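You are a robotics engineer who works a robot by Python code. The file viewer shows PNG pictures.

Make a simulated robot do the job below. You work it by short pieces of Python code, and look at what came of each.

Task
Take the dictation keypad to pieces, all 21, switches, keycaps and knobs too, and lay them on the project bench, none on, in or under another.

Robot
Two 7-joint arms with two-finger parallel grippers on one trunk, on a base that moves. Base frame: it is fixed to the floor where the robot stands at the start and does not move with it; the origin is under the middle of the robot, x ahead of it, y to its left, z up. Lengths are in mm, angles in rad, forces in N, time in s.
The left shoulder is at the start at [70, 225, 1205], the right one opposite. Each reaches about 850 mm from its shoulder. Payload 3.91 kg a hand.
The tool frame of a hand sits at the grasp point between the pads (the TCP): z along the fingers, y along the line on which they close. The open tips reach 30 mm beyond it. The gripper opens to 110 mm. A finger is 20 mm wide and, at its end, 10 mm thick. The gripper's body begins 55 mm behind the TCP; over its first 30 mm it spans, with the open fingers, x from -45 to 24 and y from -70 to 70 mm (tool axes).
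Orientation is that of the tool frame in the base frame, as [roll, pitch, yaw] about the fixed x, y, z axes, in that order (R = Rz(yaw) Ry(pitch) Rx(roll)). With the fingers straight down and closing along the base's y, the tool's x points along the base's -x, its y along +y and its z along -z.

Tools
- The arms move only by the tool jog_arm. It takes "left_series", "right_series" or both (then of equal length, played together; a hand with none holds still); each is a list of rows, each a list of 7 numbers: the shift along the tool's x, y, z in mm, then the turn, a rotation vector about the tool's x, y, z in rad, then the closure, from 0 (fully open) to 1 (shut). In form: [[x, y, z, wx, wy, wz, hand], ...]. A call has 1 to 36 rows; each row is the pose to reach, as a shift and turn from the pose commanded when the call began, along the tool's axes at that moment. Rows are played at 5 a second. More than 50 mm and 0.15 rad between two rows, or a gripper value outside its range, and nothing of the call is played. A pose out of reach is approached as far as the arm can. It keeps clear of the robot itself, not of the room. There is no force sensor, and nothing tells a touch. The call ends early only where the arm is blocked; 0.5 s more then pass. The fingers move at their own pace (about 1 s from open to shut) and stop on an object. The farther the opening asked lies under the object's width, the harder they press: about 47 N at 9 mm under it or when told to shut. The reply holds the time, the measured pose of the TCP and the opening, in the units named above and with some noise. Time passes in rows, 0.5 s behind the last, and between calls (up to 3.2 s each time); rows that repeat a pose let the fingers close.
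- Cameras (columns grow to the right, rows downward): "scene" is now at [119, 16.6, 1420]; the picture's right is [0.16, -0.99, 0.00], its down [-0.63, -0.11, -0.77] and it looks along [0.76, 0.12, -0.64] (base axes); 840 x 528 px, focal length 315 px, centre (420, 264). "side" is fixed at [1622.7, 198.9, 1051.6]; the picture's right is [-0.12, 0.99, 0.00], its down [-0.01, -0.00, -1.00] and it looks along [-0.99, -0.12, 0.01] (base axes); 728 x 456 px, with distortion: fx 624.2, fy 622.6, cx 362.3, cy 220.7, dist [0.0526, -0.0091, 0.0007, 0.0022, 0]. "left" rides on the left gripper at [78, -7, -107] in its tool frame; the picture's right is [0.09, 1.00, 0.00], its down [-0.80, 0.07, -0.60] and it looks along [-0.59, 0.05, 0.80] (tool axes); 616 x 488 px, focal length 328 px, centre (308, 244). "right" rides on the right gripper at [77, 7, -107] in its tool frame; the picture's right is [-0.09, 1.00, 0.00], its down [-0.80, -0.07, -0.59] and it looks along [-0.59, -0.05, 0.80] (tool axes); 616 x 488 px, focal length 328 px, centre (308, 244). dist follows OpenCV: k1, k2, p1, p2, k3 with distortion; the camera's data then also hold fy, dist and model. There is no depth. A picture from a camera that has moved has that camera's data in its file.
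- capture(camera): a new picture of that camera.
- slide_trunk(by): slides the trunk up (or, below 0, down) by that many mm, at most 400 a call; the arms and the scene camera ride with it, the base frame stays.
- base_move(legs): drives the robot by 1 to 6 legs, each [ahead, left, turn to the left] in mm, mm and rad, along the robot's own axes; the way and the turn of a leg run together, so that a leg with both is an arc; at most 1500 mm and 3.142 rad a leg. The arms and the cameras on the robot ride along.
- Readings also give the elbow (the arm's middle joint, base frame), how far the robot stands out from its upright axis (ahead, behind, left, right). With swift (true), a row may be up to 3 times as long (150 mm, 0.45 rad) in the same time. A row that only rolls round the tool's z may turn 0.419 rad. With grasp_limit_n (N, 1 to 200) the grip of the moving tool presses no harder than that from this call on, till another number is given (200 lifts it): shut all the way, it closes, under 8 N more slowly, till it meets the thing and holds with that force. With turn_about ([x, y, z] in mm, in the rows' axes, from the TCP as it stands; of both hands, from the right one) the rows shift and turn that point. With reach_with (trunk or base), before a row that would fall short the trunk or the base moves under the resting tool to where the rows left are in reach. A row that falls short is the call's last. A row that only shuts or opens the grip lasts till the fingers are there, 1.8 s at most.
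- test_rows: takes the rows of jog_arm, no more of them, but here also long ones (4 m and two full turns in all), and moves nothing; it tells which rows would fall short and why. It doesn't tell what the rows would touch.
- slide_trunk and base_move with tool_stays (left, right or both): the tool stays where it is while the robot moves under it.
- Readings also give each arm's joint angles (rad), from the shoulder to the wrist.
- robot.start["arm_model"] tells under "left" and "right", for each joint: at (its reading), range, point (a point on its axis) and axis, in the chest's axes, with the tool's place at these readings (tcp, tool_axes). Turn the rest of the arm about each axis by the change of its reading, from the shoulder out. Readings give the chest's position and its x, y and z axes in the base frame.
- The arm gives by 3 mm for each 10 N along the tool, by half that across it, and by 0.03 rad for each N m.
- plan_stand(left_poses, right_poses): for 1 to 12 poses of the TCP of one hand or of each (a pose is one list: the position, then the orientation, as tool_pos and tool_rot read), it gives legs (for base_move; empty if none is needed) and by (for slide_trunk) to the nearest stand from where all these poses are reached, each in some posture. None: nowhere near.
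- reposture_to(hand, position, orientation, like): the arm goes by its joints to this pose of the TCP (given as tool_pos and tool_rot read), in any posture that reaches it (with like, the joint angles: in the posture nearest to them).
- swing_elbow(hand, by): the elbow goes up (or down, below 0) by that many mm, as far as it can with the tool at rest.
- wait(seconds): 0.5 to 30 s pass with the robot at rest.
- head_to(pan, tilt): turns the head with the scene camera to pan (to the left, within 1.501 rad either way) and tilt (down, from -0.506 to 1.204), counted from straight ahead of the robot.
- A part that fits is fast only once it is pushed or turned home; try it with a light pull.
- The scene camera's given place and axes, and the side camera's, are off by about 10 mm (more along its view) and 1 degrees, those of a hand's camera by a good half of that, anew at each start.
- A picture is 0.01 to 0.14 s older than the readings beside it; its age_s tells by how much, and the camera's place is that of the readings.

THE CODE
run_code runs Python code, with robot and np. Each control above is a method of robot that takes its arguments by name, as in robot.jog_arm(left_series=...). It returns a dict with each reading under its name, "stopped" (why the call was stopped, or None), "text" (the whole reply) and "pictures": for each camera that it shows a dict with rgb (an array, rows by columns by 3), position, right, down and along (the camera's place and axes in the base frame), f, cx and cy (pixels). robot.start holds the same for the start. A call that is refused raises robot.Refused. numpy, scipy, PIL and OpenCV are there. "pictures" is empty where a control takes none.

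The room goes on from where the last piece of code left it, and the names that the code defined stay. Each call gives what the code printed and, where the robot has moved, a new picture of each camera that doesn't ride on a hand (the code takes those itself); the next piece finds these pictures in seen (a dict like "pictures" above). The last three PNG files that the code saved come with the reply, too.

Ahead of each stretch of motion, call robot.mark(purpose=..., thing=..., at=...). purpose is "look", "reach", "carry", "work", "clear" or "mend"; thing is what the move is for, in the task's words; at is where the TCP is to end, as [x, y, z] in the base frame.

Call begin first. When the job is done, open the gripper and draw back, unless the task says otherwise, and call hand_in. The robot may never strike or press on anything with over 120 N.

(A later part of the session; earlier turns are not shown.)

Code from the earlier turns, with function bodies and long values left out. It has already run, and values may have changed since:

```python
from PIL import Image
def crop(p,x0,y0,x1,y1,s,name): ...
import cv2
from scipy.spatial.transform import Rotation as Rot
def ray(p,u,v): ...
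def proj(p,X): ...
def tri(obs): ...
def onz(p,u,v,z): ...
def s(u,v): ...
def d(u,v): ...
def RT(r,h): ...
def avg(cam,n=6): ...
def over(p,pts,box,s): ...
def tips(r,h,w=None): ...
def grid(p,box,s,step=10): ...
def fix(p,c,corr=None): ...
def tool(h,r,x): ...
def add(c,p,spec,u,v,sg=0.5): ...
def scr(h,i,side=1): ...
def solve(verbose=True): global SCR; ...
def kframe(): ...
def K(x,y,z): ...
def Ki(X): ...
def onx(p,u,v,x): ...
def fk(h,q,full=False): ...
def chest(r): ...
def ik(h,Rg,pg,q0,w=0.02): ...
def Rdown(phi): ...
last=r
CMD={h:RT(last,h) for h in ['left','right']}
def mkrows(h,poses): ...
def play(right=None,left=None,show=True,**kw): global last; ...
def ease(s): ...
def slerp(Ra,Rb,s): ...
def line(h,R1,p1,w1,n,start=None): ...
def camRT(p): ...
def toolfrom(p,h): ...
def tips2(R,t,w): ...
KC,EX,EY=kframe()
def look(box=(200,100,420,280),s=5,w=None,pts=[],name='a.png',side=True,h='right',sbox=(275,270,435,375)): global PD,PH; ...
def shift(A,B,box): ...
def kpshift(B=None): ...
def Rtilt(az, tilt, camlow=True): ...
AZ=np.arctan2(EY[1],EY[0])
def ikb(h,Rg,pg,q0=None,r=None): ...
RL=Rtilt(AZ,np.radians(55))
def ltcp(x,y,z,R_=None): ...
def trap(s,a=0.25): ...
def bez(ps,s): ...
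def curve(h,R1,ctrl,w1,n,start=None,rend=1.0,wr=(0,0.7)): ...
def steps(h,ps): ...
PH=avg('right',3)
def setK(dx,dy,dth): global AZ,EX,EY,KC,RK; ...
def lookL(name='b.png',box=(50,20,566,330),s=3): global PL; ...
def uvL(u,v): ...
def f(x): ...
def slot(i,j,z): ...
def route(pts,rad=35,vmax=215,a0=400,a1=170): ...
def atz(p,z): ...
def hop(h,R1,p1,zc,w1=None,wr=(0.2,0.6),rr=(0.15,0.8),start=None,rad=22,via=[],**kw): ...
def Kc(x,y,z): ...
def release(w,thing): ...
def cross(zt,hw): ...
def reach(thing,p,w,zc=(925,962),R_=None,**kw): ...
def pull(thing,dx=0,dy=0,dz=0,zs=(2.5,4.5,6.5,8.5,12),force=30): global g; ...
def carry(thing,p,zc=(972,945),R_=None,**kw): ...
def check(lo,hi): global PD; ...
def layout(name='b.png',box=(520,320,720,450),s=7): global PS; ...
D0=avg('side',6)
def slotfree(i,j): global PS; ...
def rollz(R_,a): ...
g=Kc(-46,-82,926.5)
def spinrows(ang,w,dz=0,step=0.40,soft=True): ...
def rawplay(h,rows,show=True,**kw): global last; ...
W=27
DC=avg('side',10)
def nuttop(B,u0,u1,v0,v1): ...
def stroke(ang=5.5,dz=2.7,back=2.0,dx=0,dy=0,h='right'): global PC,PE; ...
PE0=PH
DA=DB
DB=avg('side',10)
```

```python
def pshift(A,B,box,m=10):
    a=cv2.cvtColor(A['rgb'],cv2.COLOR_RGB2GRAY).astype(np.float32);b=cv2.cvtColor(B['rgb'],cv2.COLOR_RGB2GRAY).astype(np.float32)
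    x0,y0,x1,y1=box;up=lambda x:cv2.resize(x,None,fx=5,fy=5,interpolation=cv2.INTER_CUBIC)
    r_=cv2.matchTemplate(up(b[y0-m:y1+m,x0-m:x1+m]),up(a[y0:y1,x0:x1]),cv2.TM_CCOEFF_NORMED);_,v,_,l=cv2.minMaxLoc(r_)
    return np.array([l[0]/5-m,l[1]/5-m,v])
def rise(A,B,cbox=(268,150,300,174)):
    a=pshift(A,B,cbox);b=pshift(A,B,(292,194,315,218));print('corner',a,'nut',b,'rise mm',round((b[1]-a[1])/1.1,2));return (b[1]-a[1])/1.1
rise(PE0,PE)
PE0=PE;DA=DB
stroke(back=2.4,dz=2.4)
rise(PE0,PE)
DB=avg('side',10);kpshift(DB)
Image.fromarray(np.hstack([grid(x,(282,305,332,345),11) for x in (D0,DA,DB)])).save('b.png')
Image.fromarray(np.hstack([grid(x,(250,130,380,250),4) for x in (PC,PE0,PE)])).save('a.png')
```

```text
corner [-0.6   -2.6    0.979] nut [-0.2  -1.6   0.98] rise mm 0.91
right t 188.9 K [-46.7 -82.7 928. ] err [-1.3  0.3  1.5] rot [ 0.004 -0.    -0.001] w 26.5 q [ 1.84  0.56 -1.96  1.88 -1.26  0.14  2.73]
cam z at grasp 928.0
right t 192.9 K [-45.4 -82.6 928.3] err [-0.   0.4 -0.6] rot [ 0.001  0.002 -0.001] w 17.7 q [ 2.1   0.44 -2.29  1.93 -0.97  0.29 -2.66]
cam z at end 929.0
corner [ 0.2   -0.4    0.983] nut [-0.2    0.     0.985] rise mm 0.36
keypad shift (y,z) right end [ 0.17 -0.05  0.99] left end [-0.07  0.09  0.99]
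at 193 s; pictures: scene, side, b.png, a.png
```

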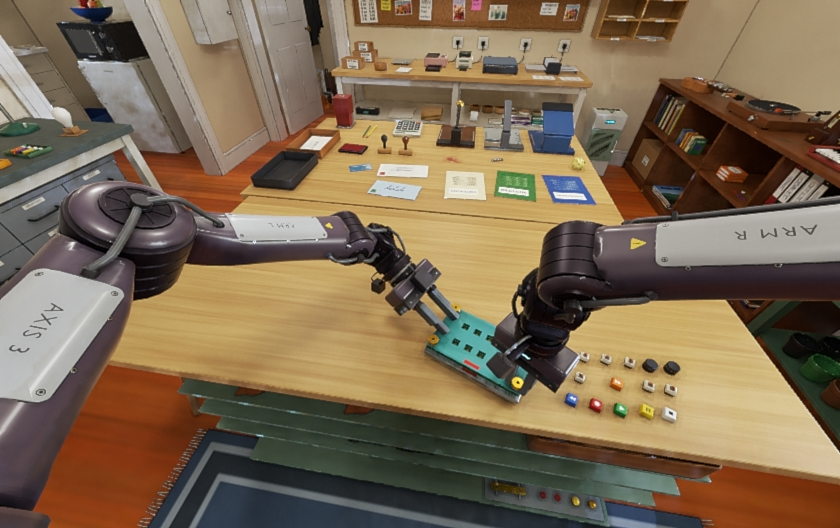

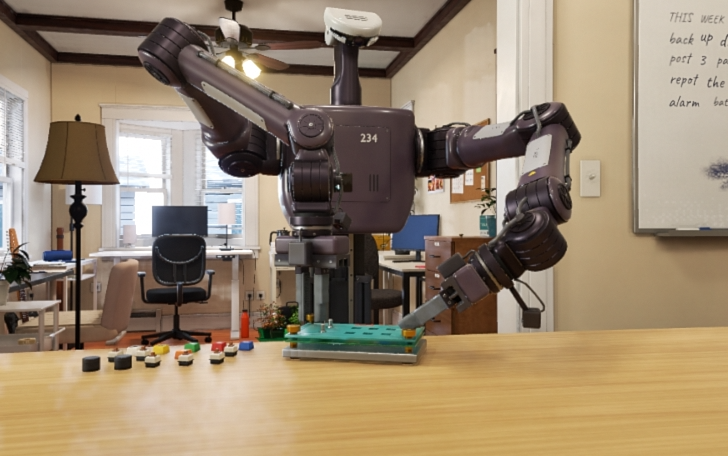

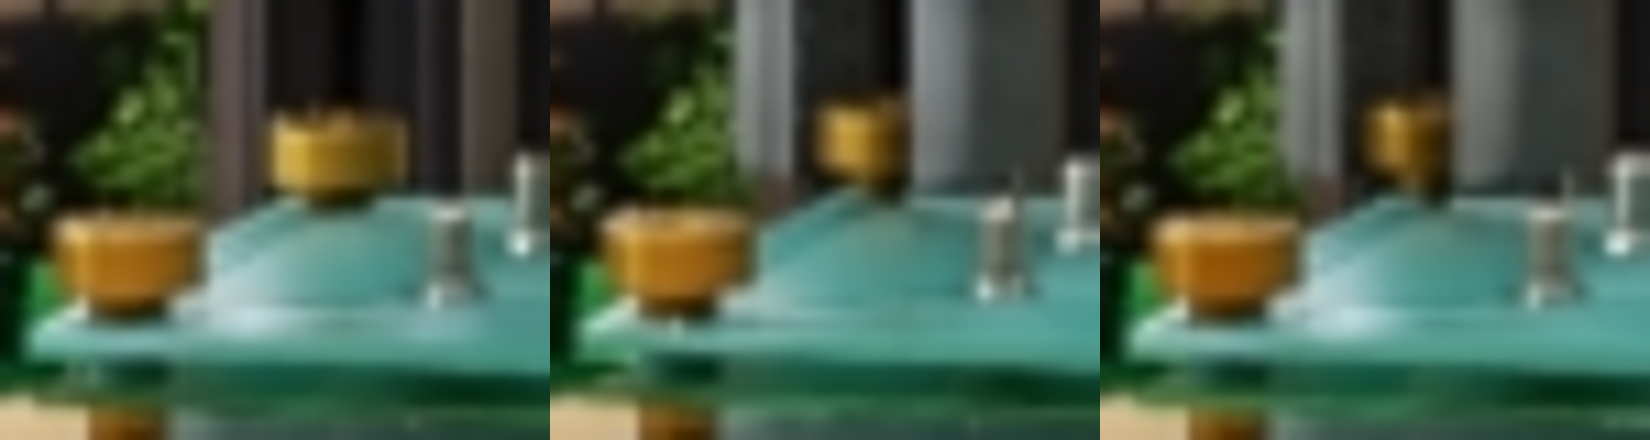

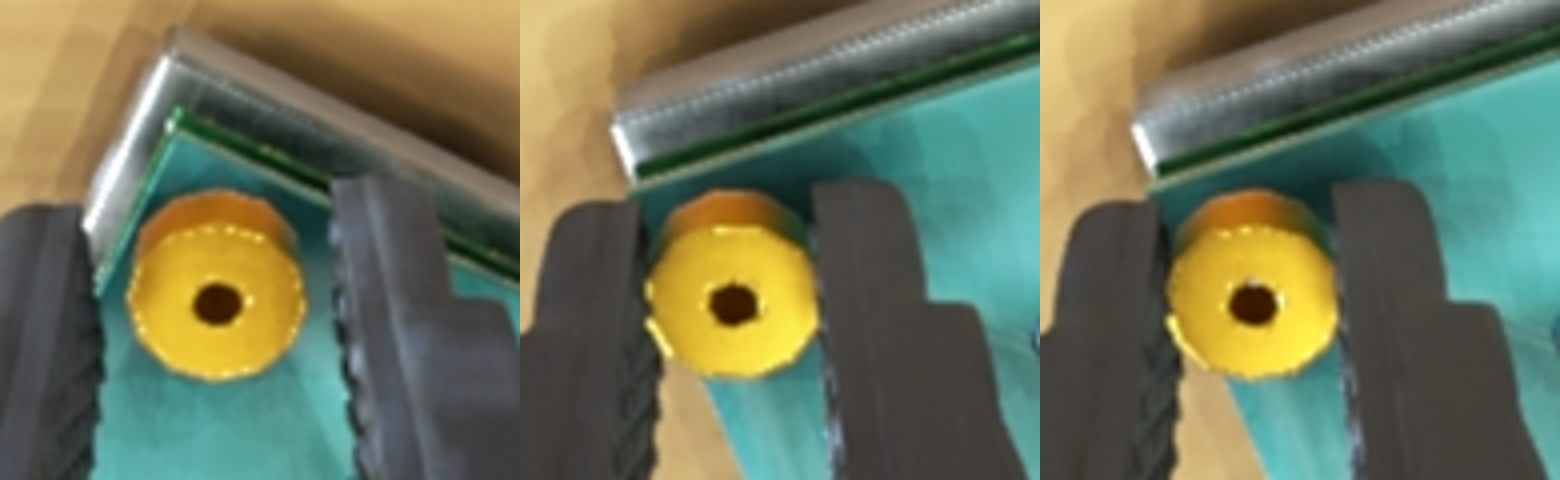

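```python
PE0=PE;DA=DB
rawplay('right',[[0,0,-1.0,0,0,0,1.0],[0,0,-2.0,0,0,0,1.0]])
PE=avg('right',3);rise(PE0,PE)
DB=avg('side',10);kpshift(DB)
Image.fromarray(np.hstack([grid(x,(282,305,332,345),11) for x in (D0,DA,DB)])).save('b.png')
```

```text
right t 193.5 K [-46.4 -82.  929.8] err [-1.   1.  -1.1] rot [-0.001  0.002 -0.005] w 17.7 q [ 2.1   0.44 -2.28  1.93 -0.97  0.29 -2.66]
corner [-0.2    0.     0.988] nut [0.    0.    0.999] rise mm 0.0
keypad shift (y,z) right end [0.22 0.54 0.97] left end [-0.01  0.07  0.99]
at 194 s; pictures: scene, side, b.png
```

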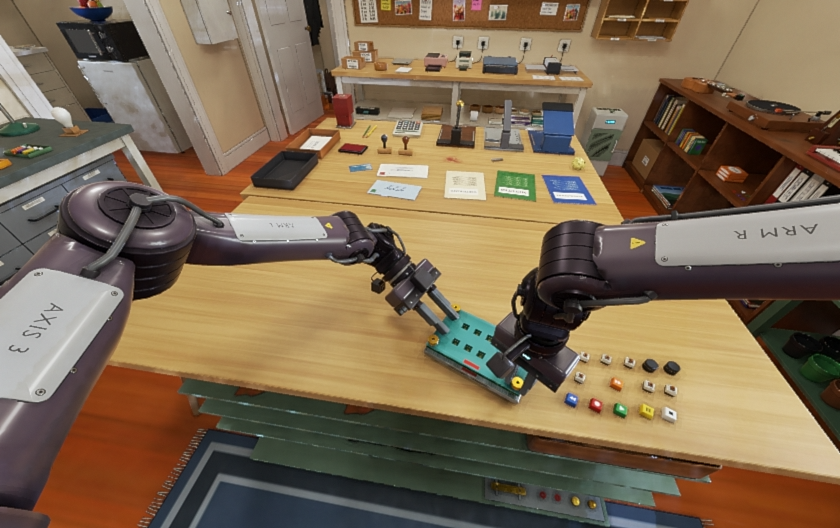

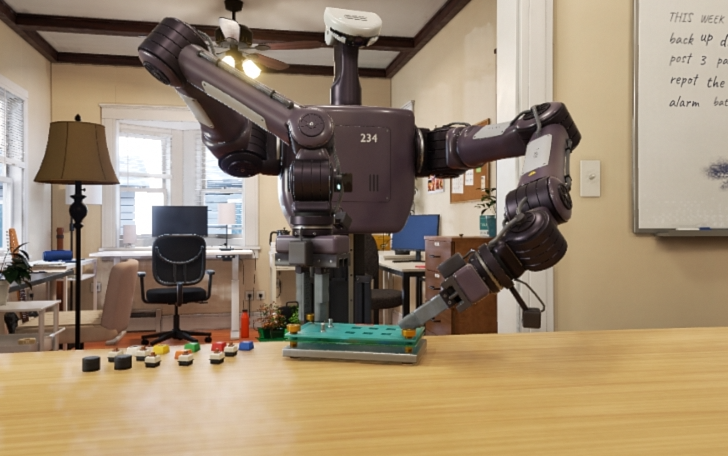

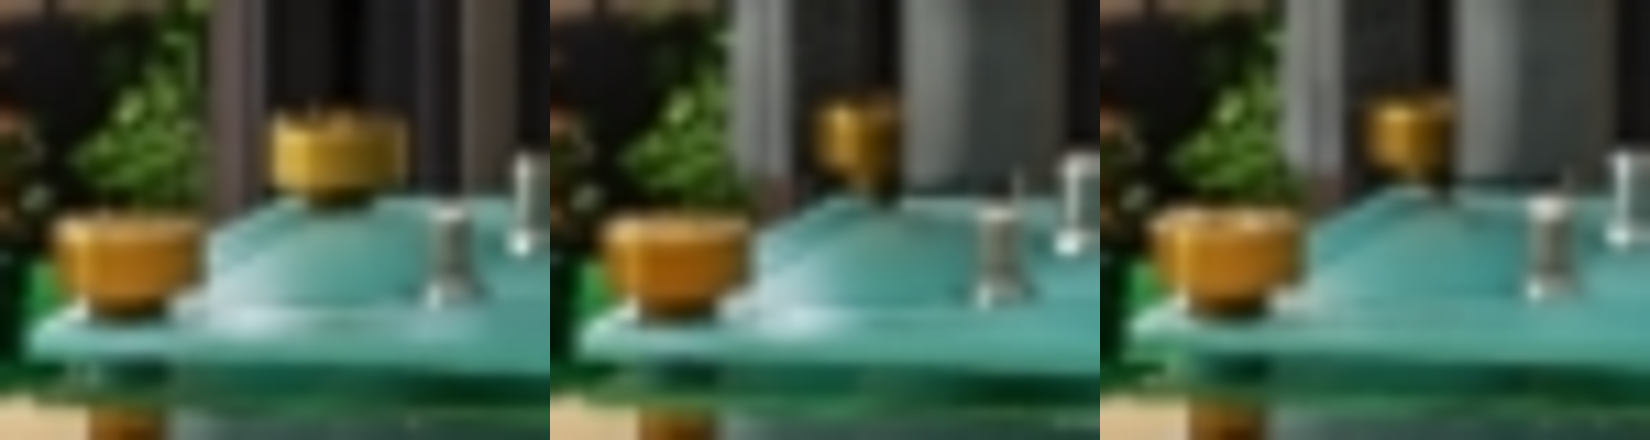

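```python
NS=4
for k in range(3):
    PE0=PE
    stroke(back=(4.0 if k==0 else 2.2),dz=2.6);NS+=1
    z=rise(PE0,PE);DB=avg('side',6);kpshift(DB)
    if z>1.3:break
print('strokes',NS)
Image.fromarray(np.hstack([grid(x,(282,305,332,345),11) for x in (D0,DA,DB)])).save('b.png')
Image.fromarray(np.hstack([grid(x,(250,130,380,250),4) for x in (PC,PE0,PE)])).save('a.png')
```

```text
right t 197.6 K [-47.2 -82.  926.5] err [-1.8  1.  -0.4] rot [ 0.003 -0.003 -0.002] w 26.5 q [ 1.85  0.56 -1.98  1.89 -1.25  0.14  2.74]
cam z at grasp 927.3
right t 202.3 K [-45.9 -82.  929.9] err [-0.5  1.   0.4] rot [0.004 0.005 0.002] w 17.8 q [ 2.11  0.43 -2.3   1.93 -0.96  0.3  -2.66]
cam z at end 931.4
corner [ 0.4   -0.2    0.988] nut [0.2   3.4   0.986] rise mm 3.27
keypad shift (y,z) right end [ 0.05 -0.23  0.99] left end [0.01 0.01 1.  ]
strokes 5
at 202 s; pictures: scene, side, b.png, a.png
```

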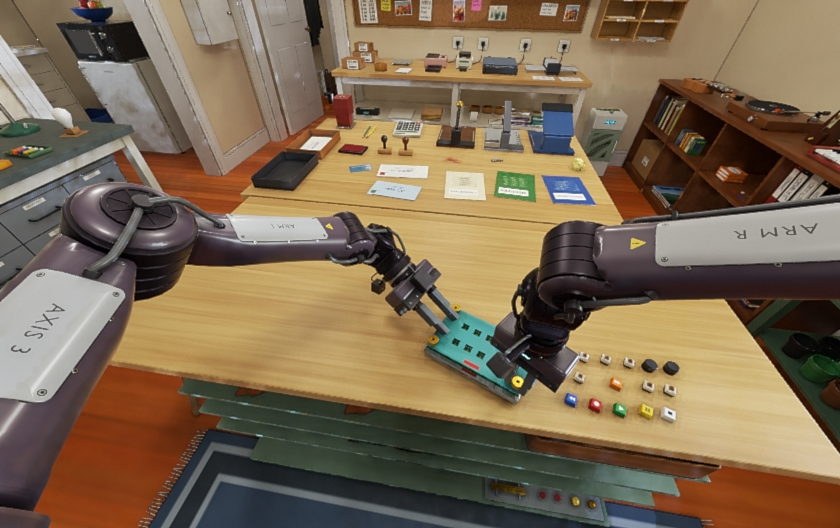

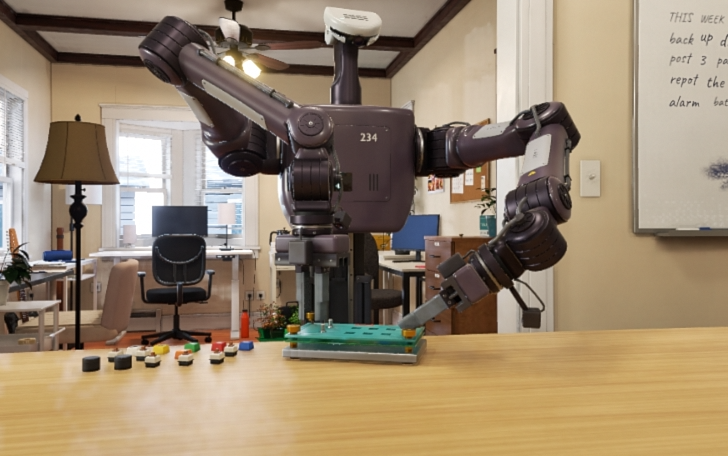

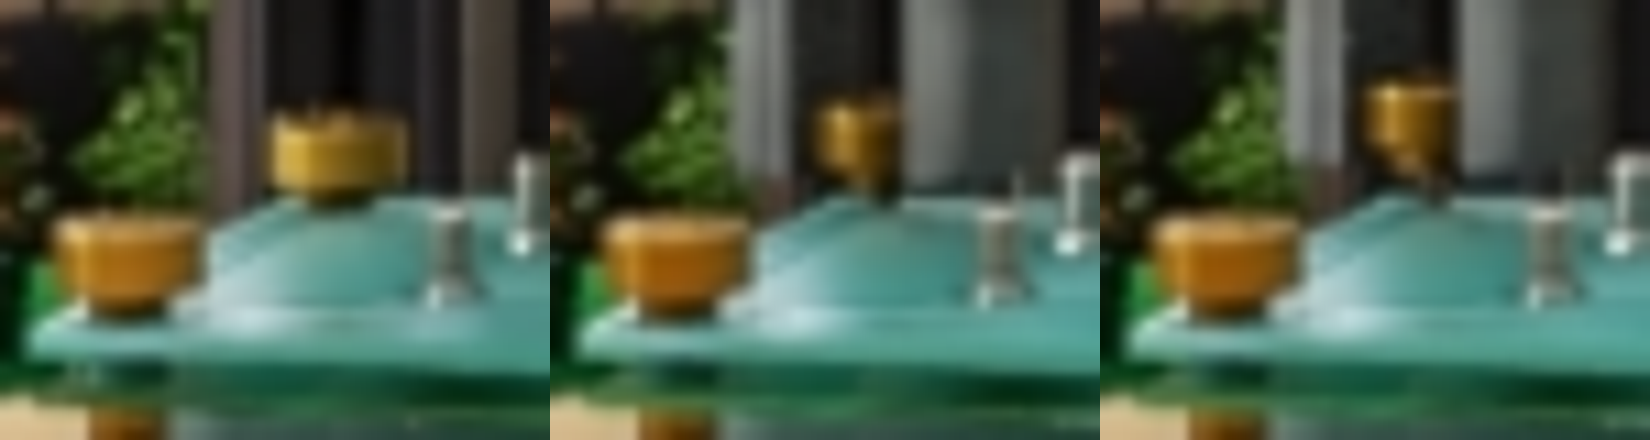

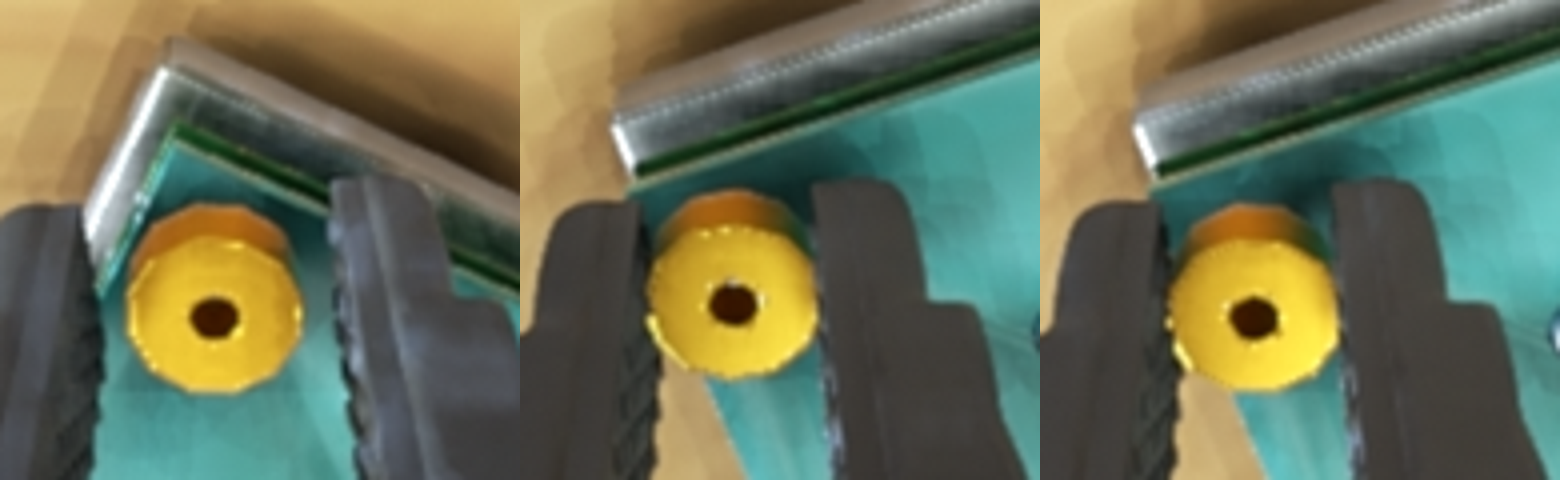

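```python
def hopspin(h,p1,zc,ang,w1=None,rr=(0.2,0.9),**kw):
    R0,p0=CMD[h];ps=hop(h,R0,p1,zc,w1=w1,**kw);n=len(ps);rows=[]
    for i,(R_,p_,w) in enumerate(ps):
        s=trap(float(np.clip(((i+1)/n-rr[0])/(rr[1]-rr[0]),0,1)))
        rows.append([*map(float,R0.T@(p_-p0)),0,0,float(ang*s),float(1-w/110)])
    a=np.array(rows);print('rows',n,'max turn',np.abs(np.diff(np.r_[0,a[:,5]])).max().round(2))
    return rows
R0,p0=CMD['right']
robot.mark(purpose='work',thing='near right thumb nut',at=(p0+[0,0,9]).tolist())
rawplay('right',[[0,0,-z,0,0,0,1.0] for z in (2,5,9)])
DB=avg('side',4);kpshift(DB);look(s=4,name='c.png')
assert abs(shift(D0,DB,(279,343,305,362))[1])<0.6 and last['right_width']>16
tgt=slot(3,2,890.9)
robot.mark(purpose='carry',thing='near right thumb nut',at=tgt.tolist())
rawplay('right',hopspin('right',tgt,(958,945),2.4,rr=(0.05,0.88)),swift=True)
look(s=4,sbox=(100,290,260,395))
```

```text
right t 203.3 K [-46.9 -82.9 939.8] err [-1.5  0.1  1.3] rot [0.001 0.005 0.   ] w 17.8 q [ 2.13  0.44 -2.29  1.94 -0.97  0.31 -2.66]
keypad shift (y,z) right end [ 0.06 -0.21  0.99] left end [0.01 0.02 1.  ]
cam pose K [-47.  -82.1 939.2] err [-1.6  0.9  0.7]
rows 12 max turn 0.32
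right t 206.8 K [ 165.3 -209.   891.7] err [-1.7  3.   0.8] rot [ 0.001  0.002 -0.002] w 17.8 q [ 1.73  0.66 -2.08  1.16 -1.24  0.28 -1.16]
cam pose K [ 165.8 -208.5  891.6] err [-1.2  3.5  0.7]
at 207 s; pictures: scene, side, c.png, a.png
```

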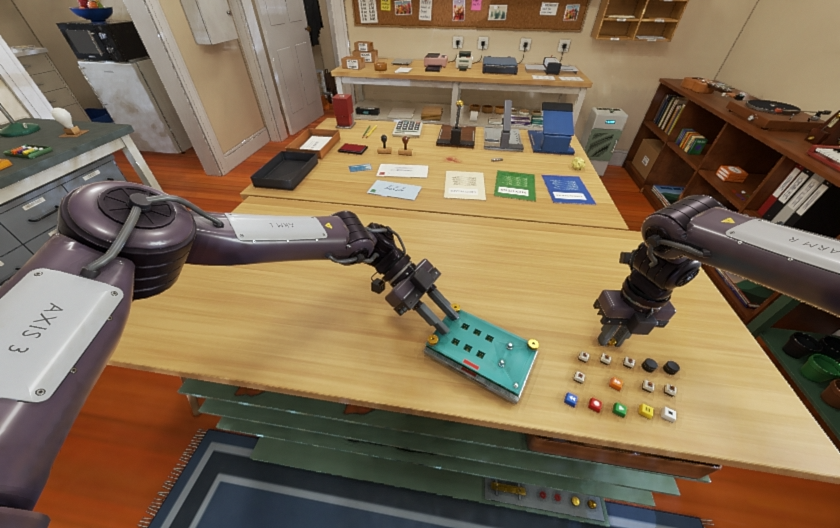

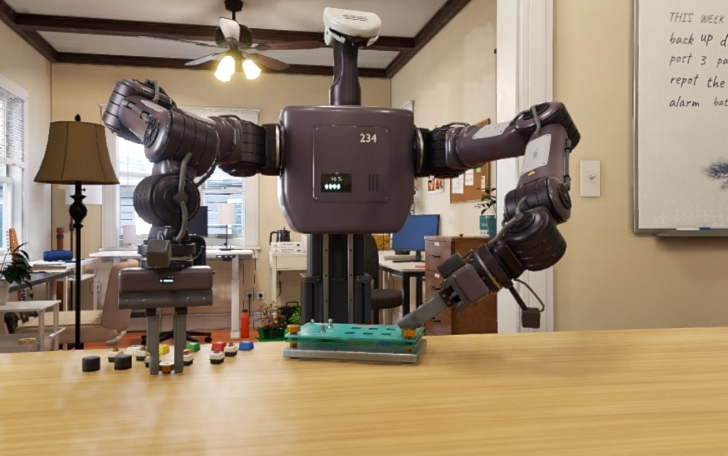

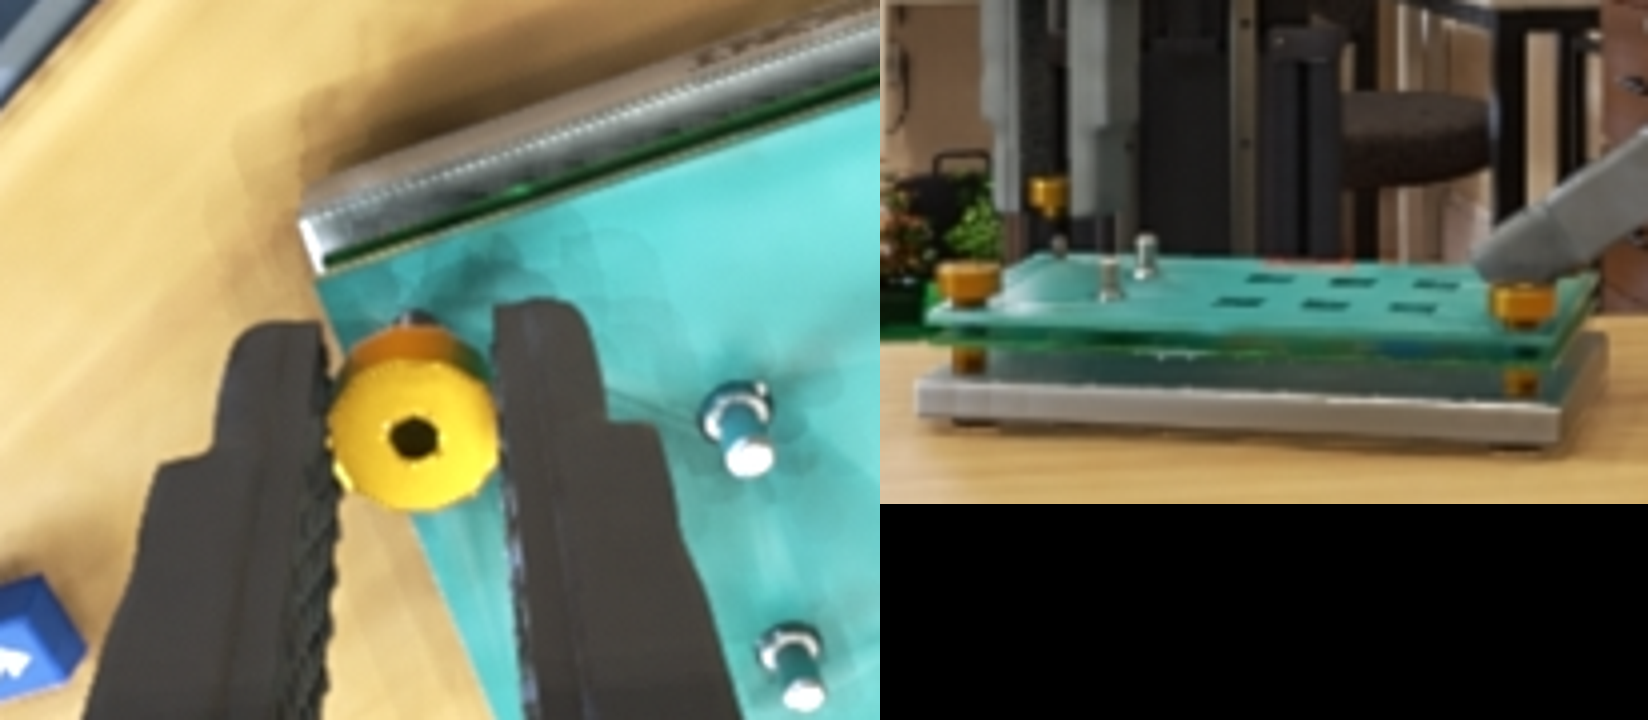

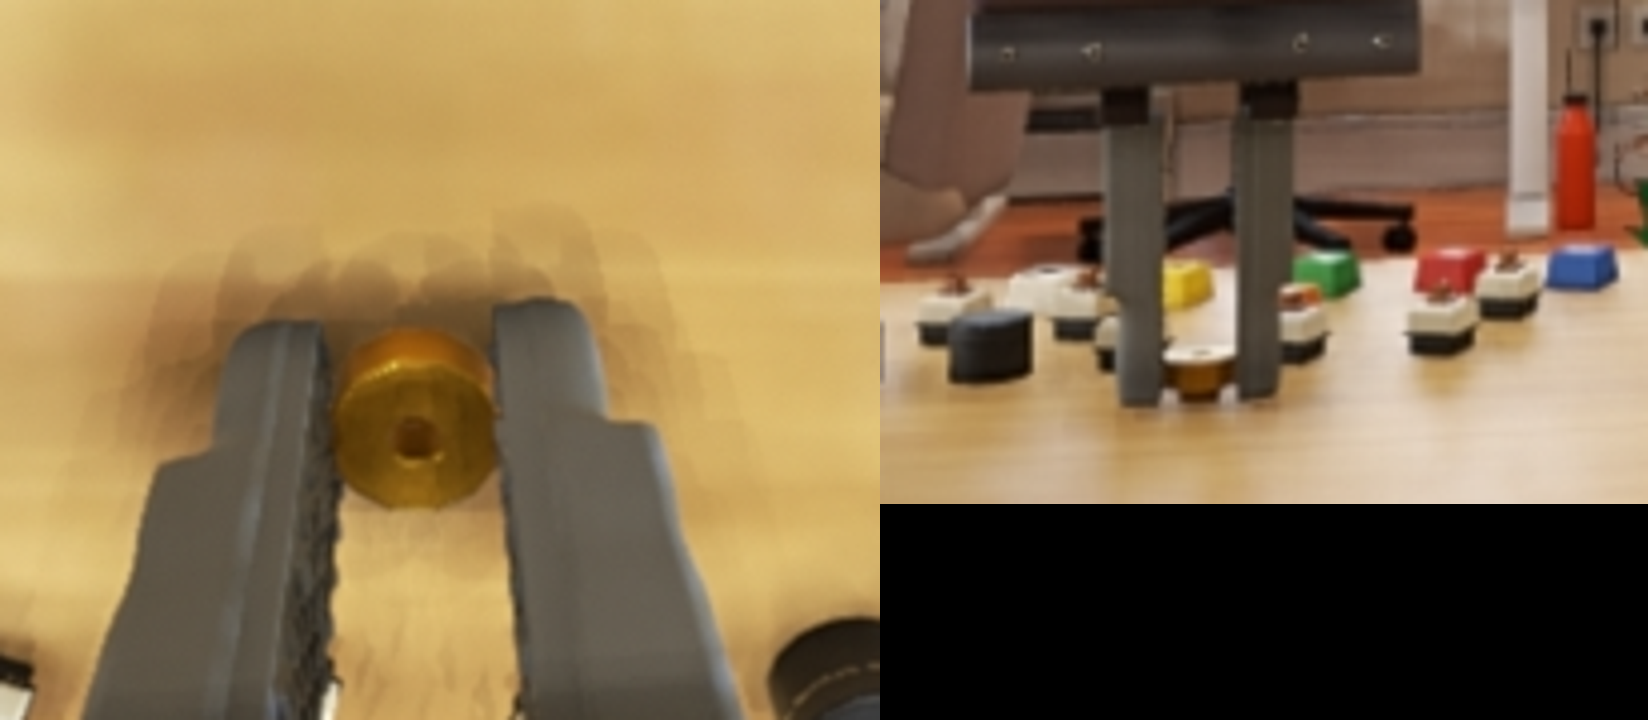

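```python
rawplay('right',[[0,0,1.2,0,0,0,1.0]],show=False)
release(28,'near right thumb nut')
g=Kc(46,-82,926.3)
q,e=ikb('right',CMD['right'][0],g);print(q,e)
robot.mark(purpose='reach',thing='far right thumb nut',at=g.tolist())
rawplay('right',hopspin('right',g,(945,958),2.76-q[6],rr=(0.1,0.88),vmax=120,a1=90),swift=True)
look(s=4,pts=cross(926.5-905.7,9.75));kpshift()
```

```text
[ 1.816  0.527 -1.991  1.556 -1.268  0.196 -0.65 ] 0.0015612644514038862
rows 15 max turn 0.39
right t 211.4 K [ 45.4 -82.  926.9] err [-1.2  1.   1.6] rot [-0.003 -0.002  0.001] w 27.7 q [ 1.83  0.51 -2.01  1.55 -1.26  0.23  2.76]
cam pose K [ 46.9 -82.6 925.3] err [ 0.3  0.4 -0. ]
keypad shift (y,z) right end [ 0.07 -0.3   0.98] left end [-0.02  0.04  1.  ]
at 211 s; pictures: scene, side, a.png
```

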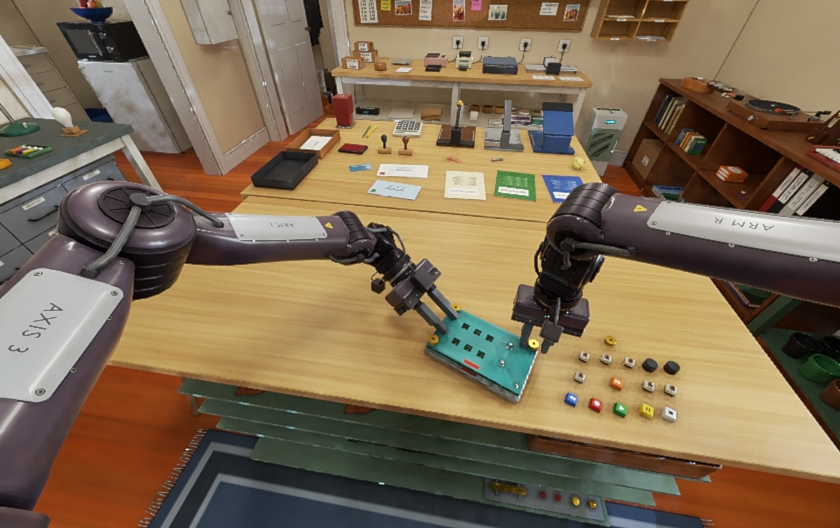

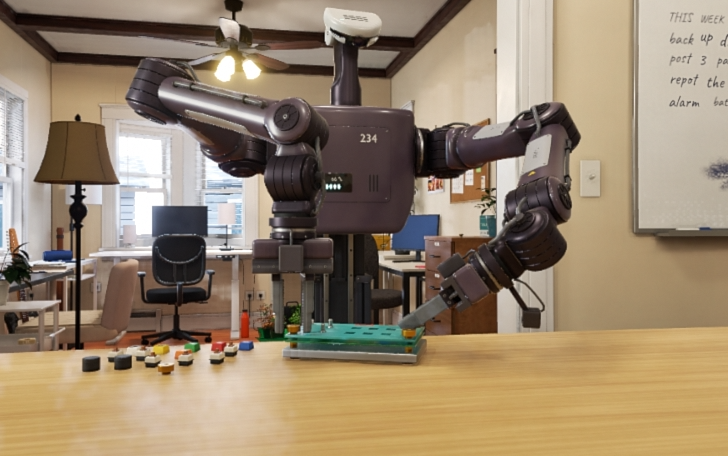

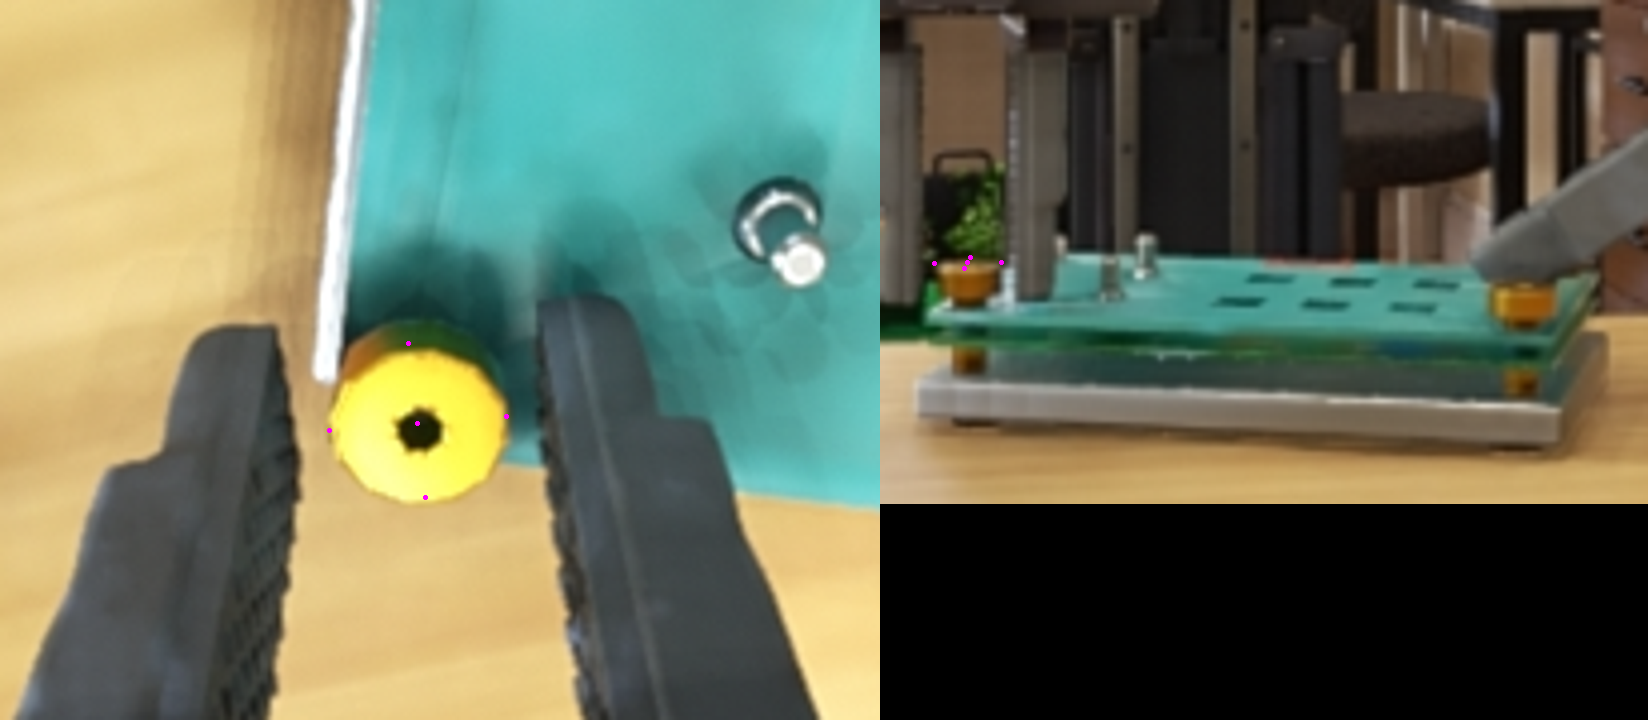

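```python
robot.mark(purpose='work',thing='far right thumb nut',at=(g+[0,0,2]).tolist())
rawplay('right',[[0,0,0,0,0,0,1.0]]+spinrows(-5.65,0,dz=0.5,step=0.41),grasp_limit_n=35)
PE=avg('right',3);Es=[PE]
for k in range(3):
    stroke(ang=5.65,back=0,dz=0.5 if k<2 else 2.4);Es.append(PE)
    DB=avg('side',4);kpshift(DB)
Image.fromarray(np.hstack([grid(x,(250,130,380,250),3) for x in Es])).save('a.png')
Image.fromarray(np.hstack([grid(x,(272,305,322,345),11) for x in (D0,DB)])).save('b.png')
```

```text
right t 215.6 K [ 45.8 -81.3 927.3] err [-0.8  1.7  1.5] rot [ 0.005 -0.002 -0.002] w 17.7 q [ 2.02  0.42 -2.31  1.6  -1.    0.39 -2.76]
right t 220.1 K [ 45.1 -81.3 927.2] err [-1.5  1.7  1.4] rot [ 0.003 -0.003  0.001] w 26.8 q [ 1.81  0.52 -1.99  1.54 -1.28  0.21  2.75]
cam z at grasp 927.8
right t 224.1 K [ 45.5 -81.7 927.5] err [-1.1  1.3  1.2] rot [ 0.004 -0.001  0.001] w 17.6 q [ 2.    0.43 -2.28  1.6  -1.03  0.38 -2.78]
cam z at end 928.0
keypad shift (y,z) right end [ 0.03 -0.25  0.98] left end [0.03 0.03 1.  ]
right t 227.9 K [ 44.8 -81.9 927.4] err [-1.8  1.1  1.1] rot [-0.    -0.004 -0.005] w 26.7 q [ 1.8   0.52 -1.97  1.54 -1.29  0.2   2.75]
cam z at grasp 926.8
right t 232.8 K [ 44.7 -81.3 926.6] err [-1.9  1.7 -0.2] rot [ 0.006  0.001 -0.   ] w 17.8 q [ 2.03  0.42 -2.32  1.61 -1.    0.39 -2.76]
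cam z at end 926.8
keypad shift (y,z) right end [ 0.02 -0.17  0.99] left end [-0.09  0.1   0.99]
right t 237.5 K [ 45.5 -81.1 928.6] err [-1.1  1.9  1.8] rot [ 0.001 -0.002  0.001] w 27.0 q [ 1.82  0.52 -2.    1.54 -1.28  0.22  2.75]
cam z at grasp 927.8
right t 242.0 K [ 45.9 -82.6 928.5] err [-0.7  0.4 -0.7] rot [ 0.004 -0.002  0.003] w 18.0 q [ 2.01  0.43 -2.28  1.6  -1.03  0.38 -2.78]
cam z at end 928.9
keypad shift (y,z) right end [ 0.01 -0.18  0.99] left end [-0.08  0.09  0.99]
at 242 s; pictures: scene, side, a.png, b.png
```

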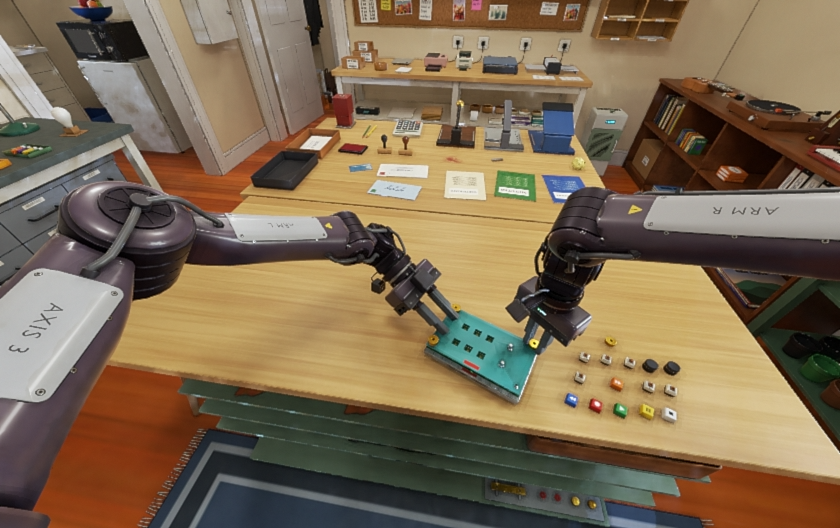

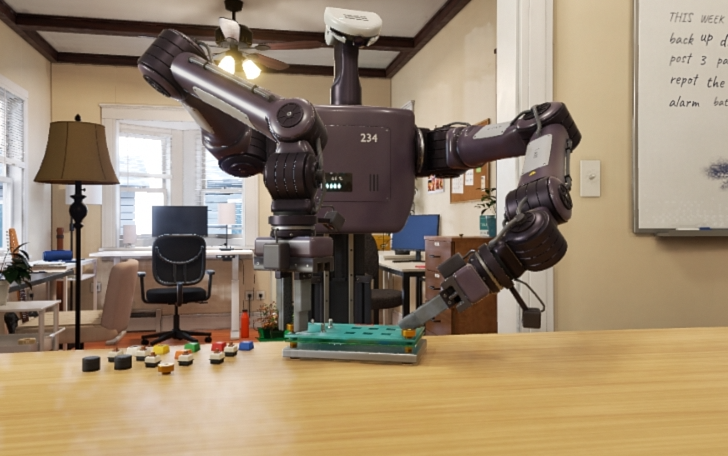

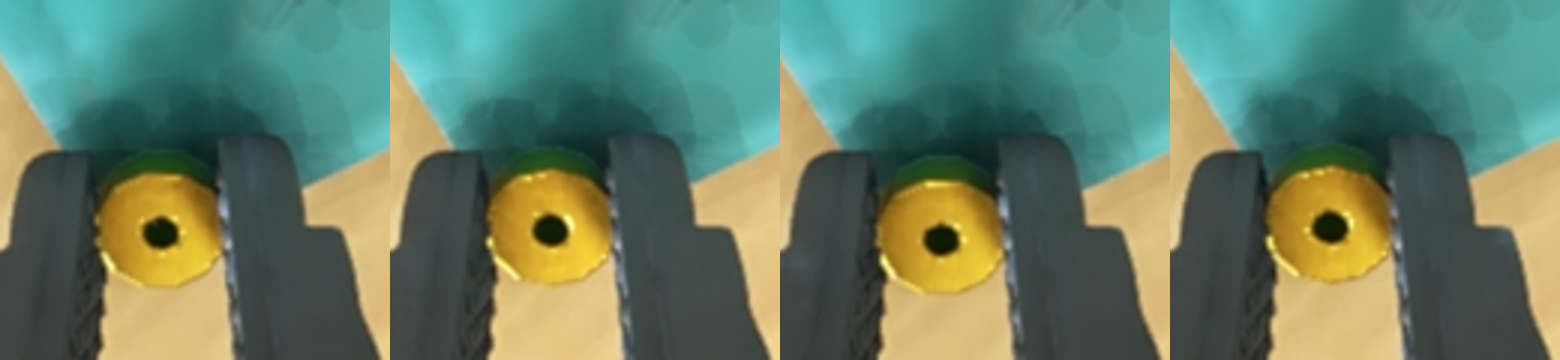

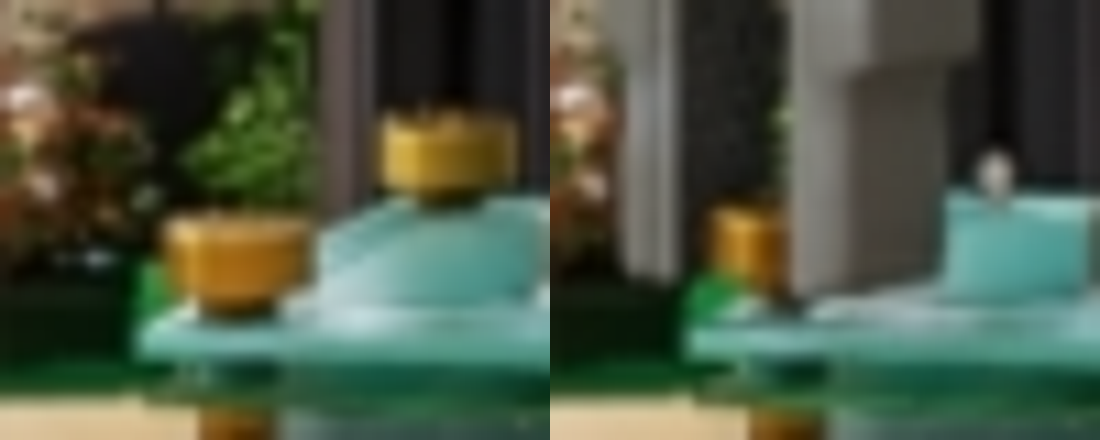

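```python
rawplay('right',[[0,0,0,0,0,0,1-W/110]]+spinrows(5.65,W,dz=-2.0,step=0.41))
PC=avg('right',3)
rawplay('right',[[0,0,0,0,0,0,1.0]]+spinrows(-3.8,0,dz=3.0,step=0.41))
look(s=4);DB=avg('side',6);kpshift(DB)
Image.fromarray(np.hstack([grid(x,(272,305,322,345),11) for x in (D0,DB)])).save('b.png')
```

```text
right t 245.8 K [ 45.4 -82.7 926.8] err [-1.2  0.3 -0.4] rot [ 0.     0.001 -0.006] w 26.6 q [ 1.8   0.52 -1.97  1.54 -1.29  0.21  2.75]
right t 249.1 K [ 45.5 -81.8 930.7] err [-1.1  1.2  0.5] rot [ 0.004 -0.003  0.002] w 17.7 q [ 1.95  0.46 -2.19  1.58 -1.12  0.33 -0.97]
cam pose K [ 47.4 -80.4 931.8] err [0.8 2.6 1.6]
keypad shift (y,z) right end [ 0.16 -0.05  0.99] left end [-0.15  0.11  0.99]
at 249 s; pictures: scene, side, a.png, b.png
```

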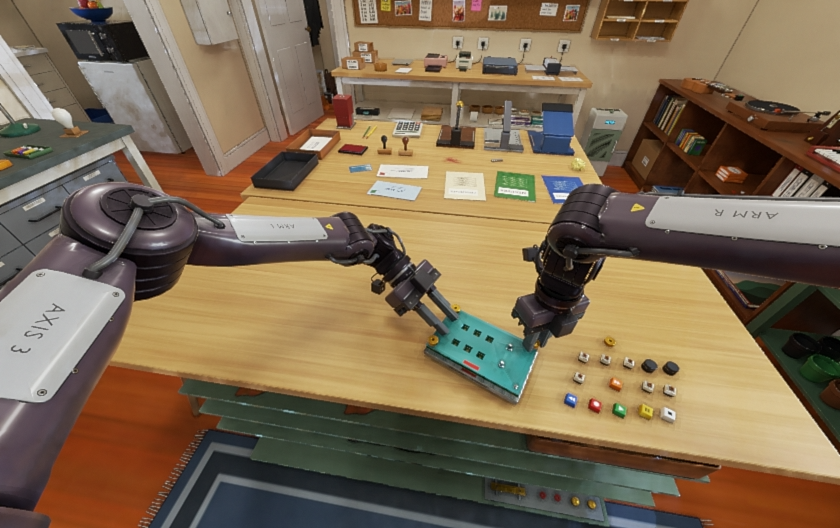

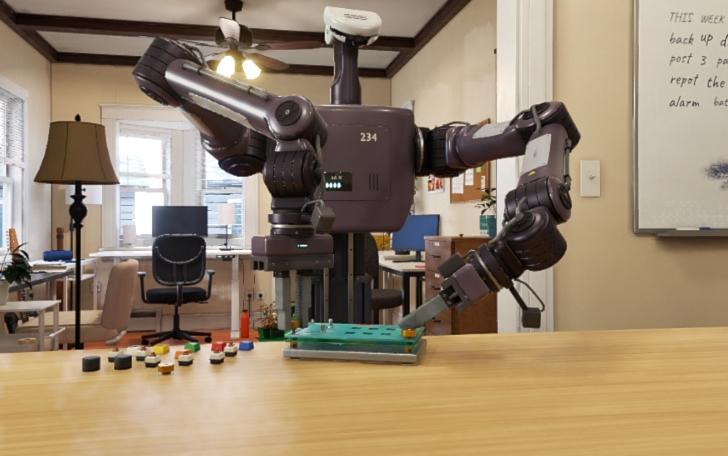

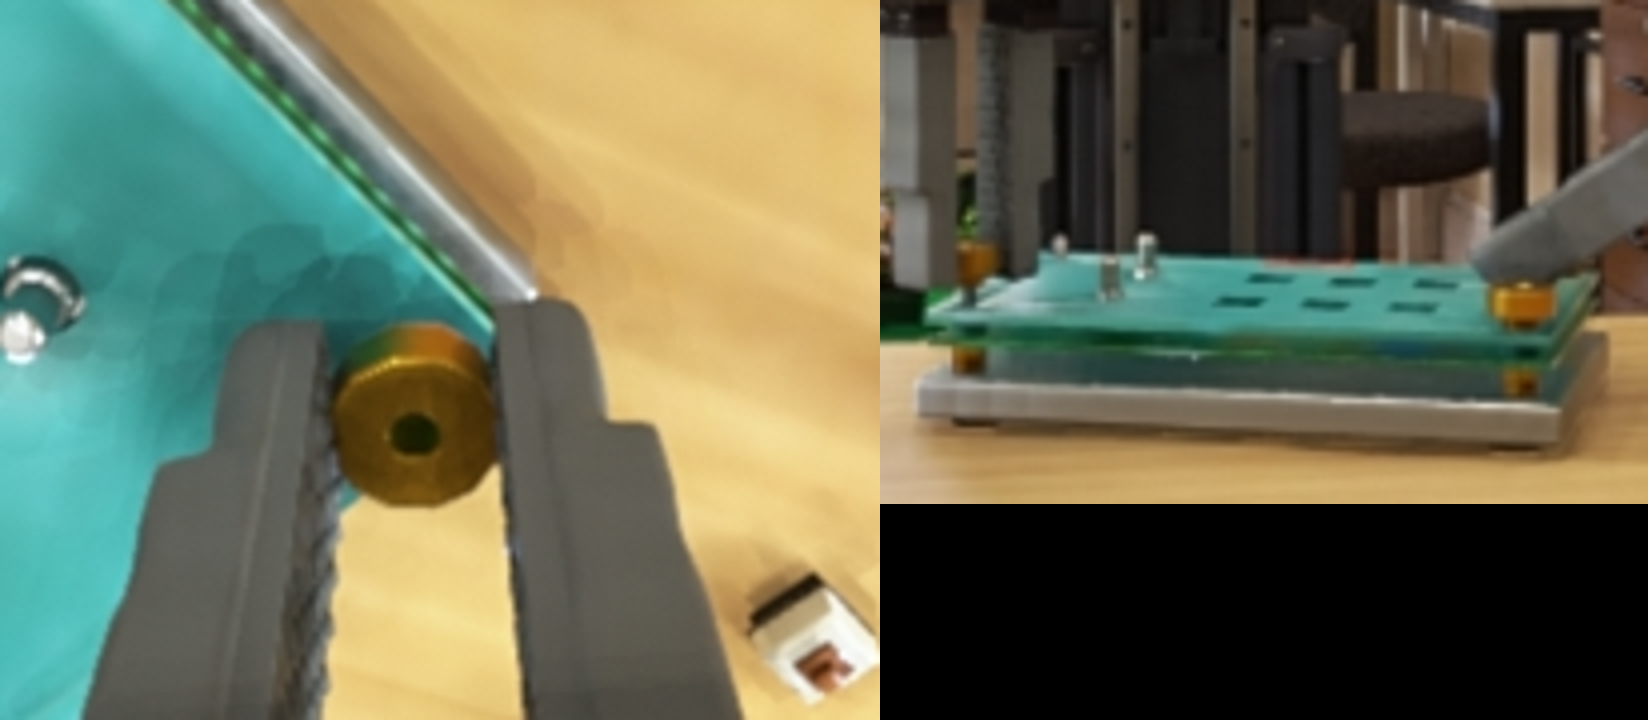

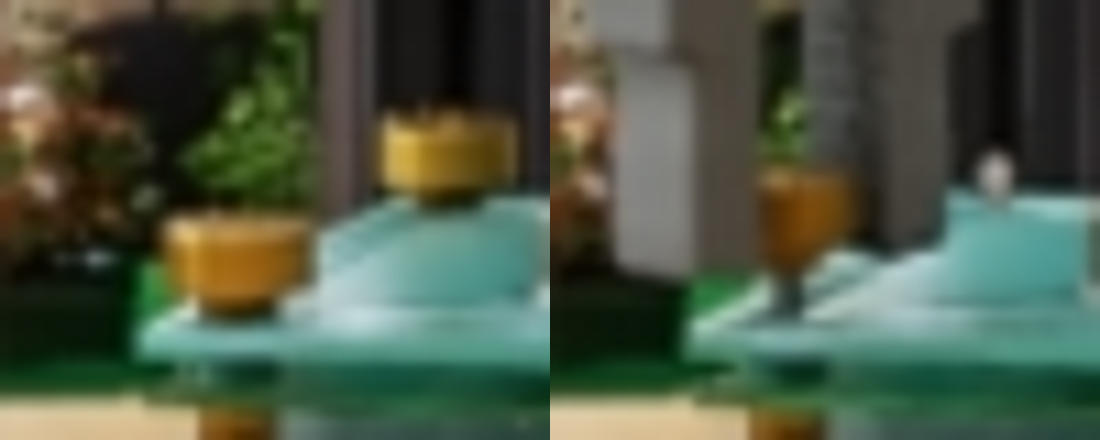

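```python
def unwrap_rows(rows):
    prev=np.zeros(3)
    for r_ in rows:
        v=np.array(r_[3:6]);a=np.linalg.norm(v)
        if a>1e-6:
            alt=v*(a-2*np.pi)/a
            if np.linalg.norm(alt-prev)<np.linalg.norm(v-prev):v=alt
        r_[3:6]=map(float,v);prev=v
    return rows
_mk=mkrows
def mkrows(h,poses):
    R0,p0=CMD[h];rows=[]
    for R_,p_,w in poses:
        rows.append([*map(float,R0.T@(p_-p0)),*map(float,Rot.from_matrix(R0.T@R_).as_rotvec()),float(np.clip(1-w/110,0,1))])
    return unwrap_rows(rows)
LB=np.array([0.3,-0.5,-1.3])
def Kl(x,y,z):return K(x-LB[0],y-LB[1],z-LB[2])
RLV=Rtilt(AZ,0)
gl=Kl(-46,82,926.3)
q,e=ikb('left',RLV,gl);print(q,e)
ROLL=q[6]+2.72   # turn about tool z (down) lowers the left joint 7
p0=CMD['left'][1]
pts=route([p0,atz(p0,962)+EY*3,atz(gl,962),gl],rad=24,vmax=75,a0=200,a1=45);n=len(pts);print(n)
Lp=[]
for i,p_ in enumerate(pts):
    s=(i+1)/n;s1=trap(float(np.clip((s-0.1)/0.55,0,1)));s2=trap(float(np.clip((s-0.18)/0.72,0,1)))
    Lp.append((rollz(slerp(RL,RLV,s1),ROLL*s2),p_,30))
print(steps('left',Lp))
for R_,p_,w in Lp:
    print(Ki(p_).round(0),'lowest tip',min((p_+R_@np.array([x,y,30]))[2] for x in(-10,10) for y in(-25,25)).round(1),'cam',Ki(p_+R_@np.array([78,-7,-107])).round(0))
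print(robot.test_rows(left_series=mkrows('left',Lp))['text'])
```

```text
[ 1.914  0.165 -2.12   1.513 -1.093  0.344  0.932] 0.000316897550307731
13
[14.423  0.548]
[ -0.  94. 918.] lowest tip 892.2 cam [ -6. 227. 915.]
[ -0.  95. 929.] lowest tip 903.1 cam [ -6. 228. 930.]
[ -1.  96. 943.] lowest tip 914.6 cam [ -3. 227. 960.]
[ -6.  95. 956.] lowest tip 922.0 cam [ 11. 220. 997.]
[-19.  91. 962.] lowest tip 923.9 cam [  31.  193. 1031.]
[-31.  88. 961.] lowest tip 925.1 cam [  43.  144. 1056.]
[-40.  85. 957.] lowest tip 924.0 cam [  37.   84. 1064.]
[-45.  83. 949.] lowest tip 918.7 cam [  16.   35. 1056.]
[-46.  83. 941.] lowest tip 911.5 cam [ -17.   10. 1048.]
[-46.  82. 935.] lowest tip 905.5 cam [ -54.    5. 1042.]
[-46.  82. 931.] lowest tip 901.2 cam [ -74.    9. 1038.]
[-46.  82. 929.] lowest tip 898.6 cam [ -78.   11. 1036.]
[-46.  82. 928.] lowest tip 897.6 cam [ -78.   11. 1035.]
every row is in reach
at 249 s; pictures: scene, side
```

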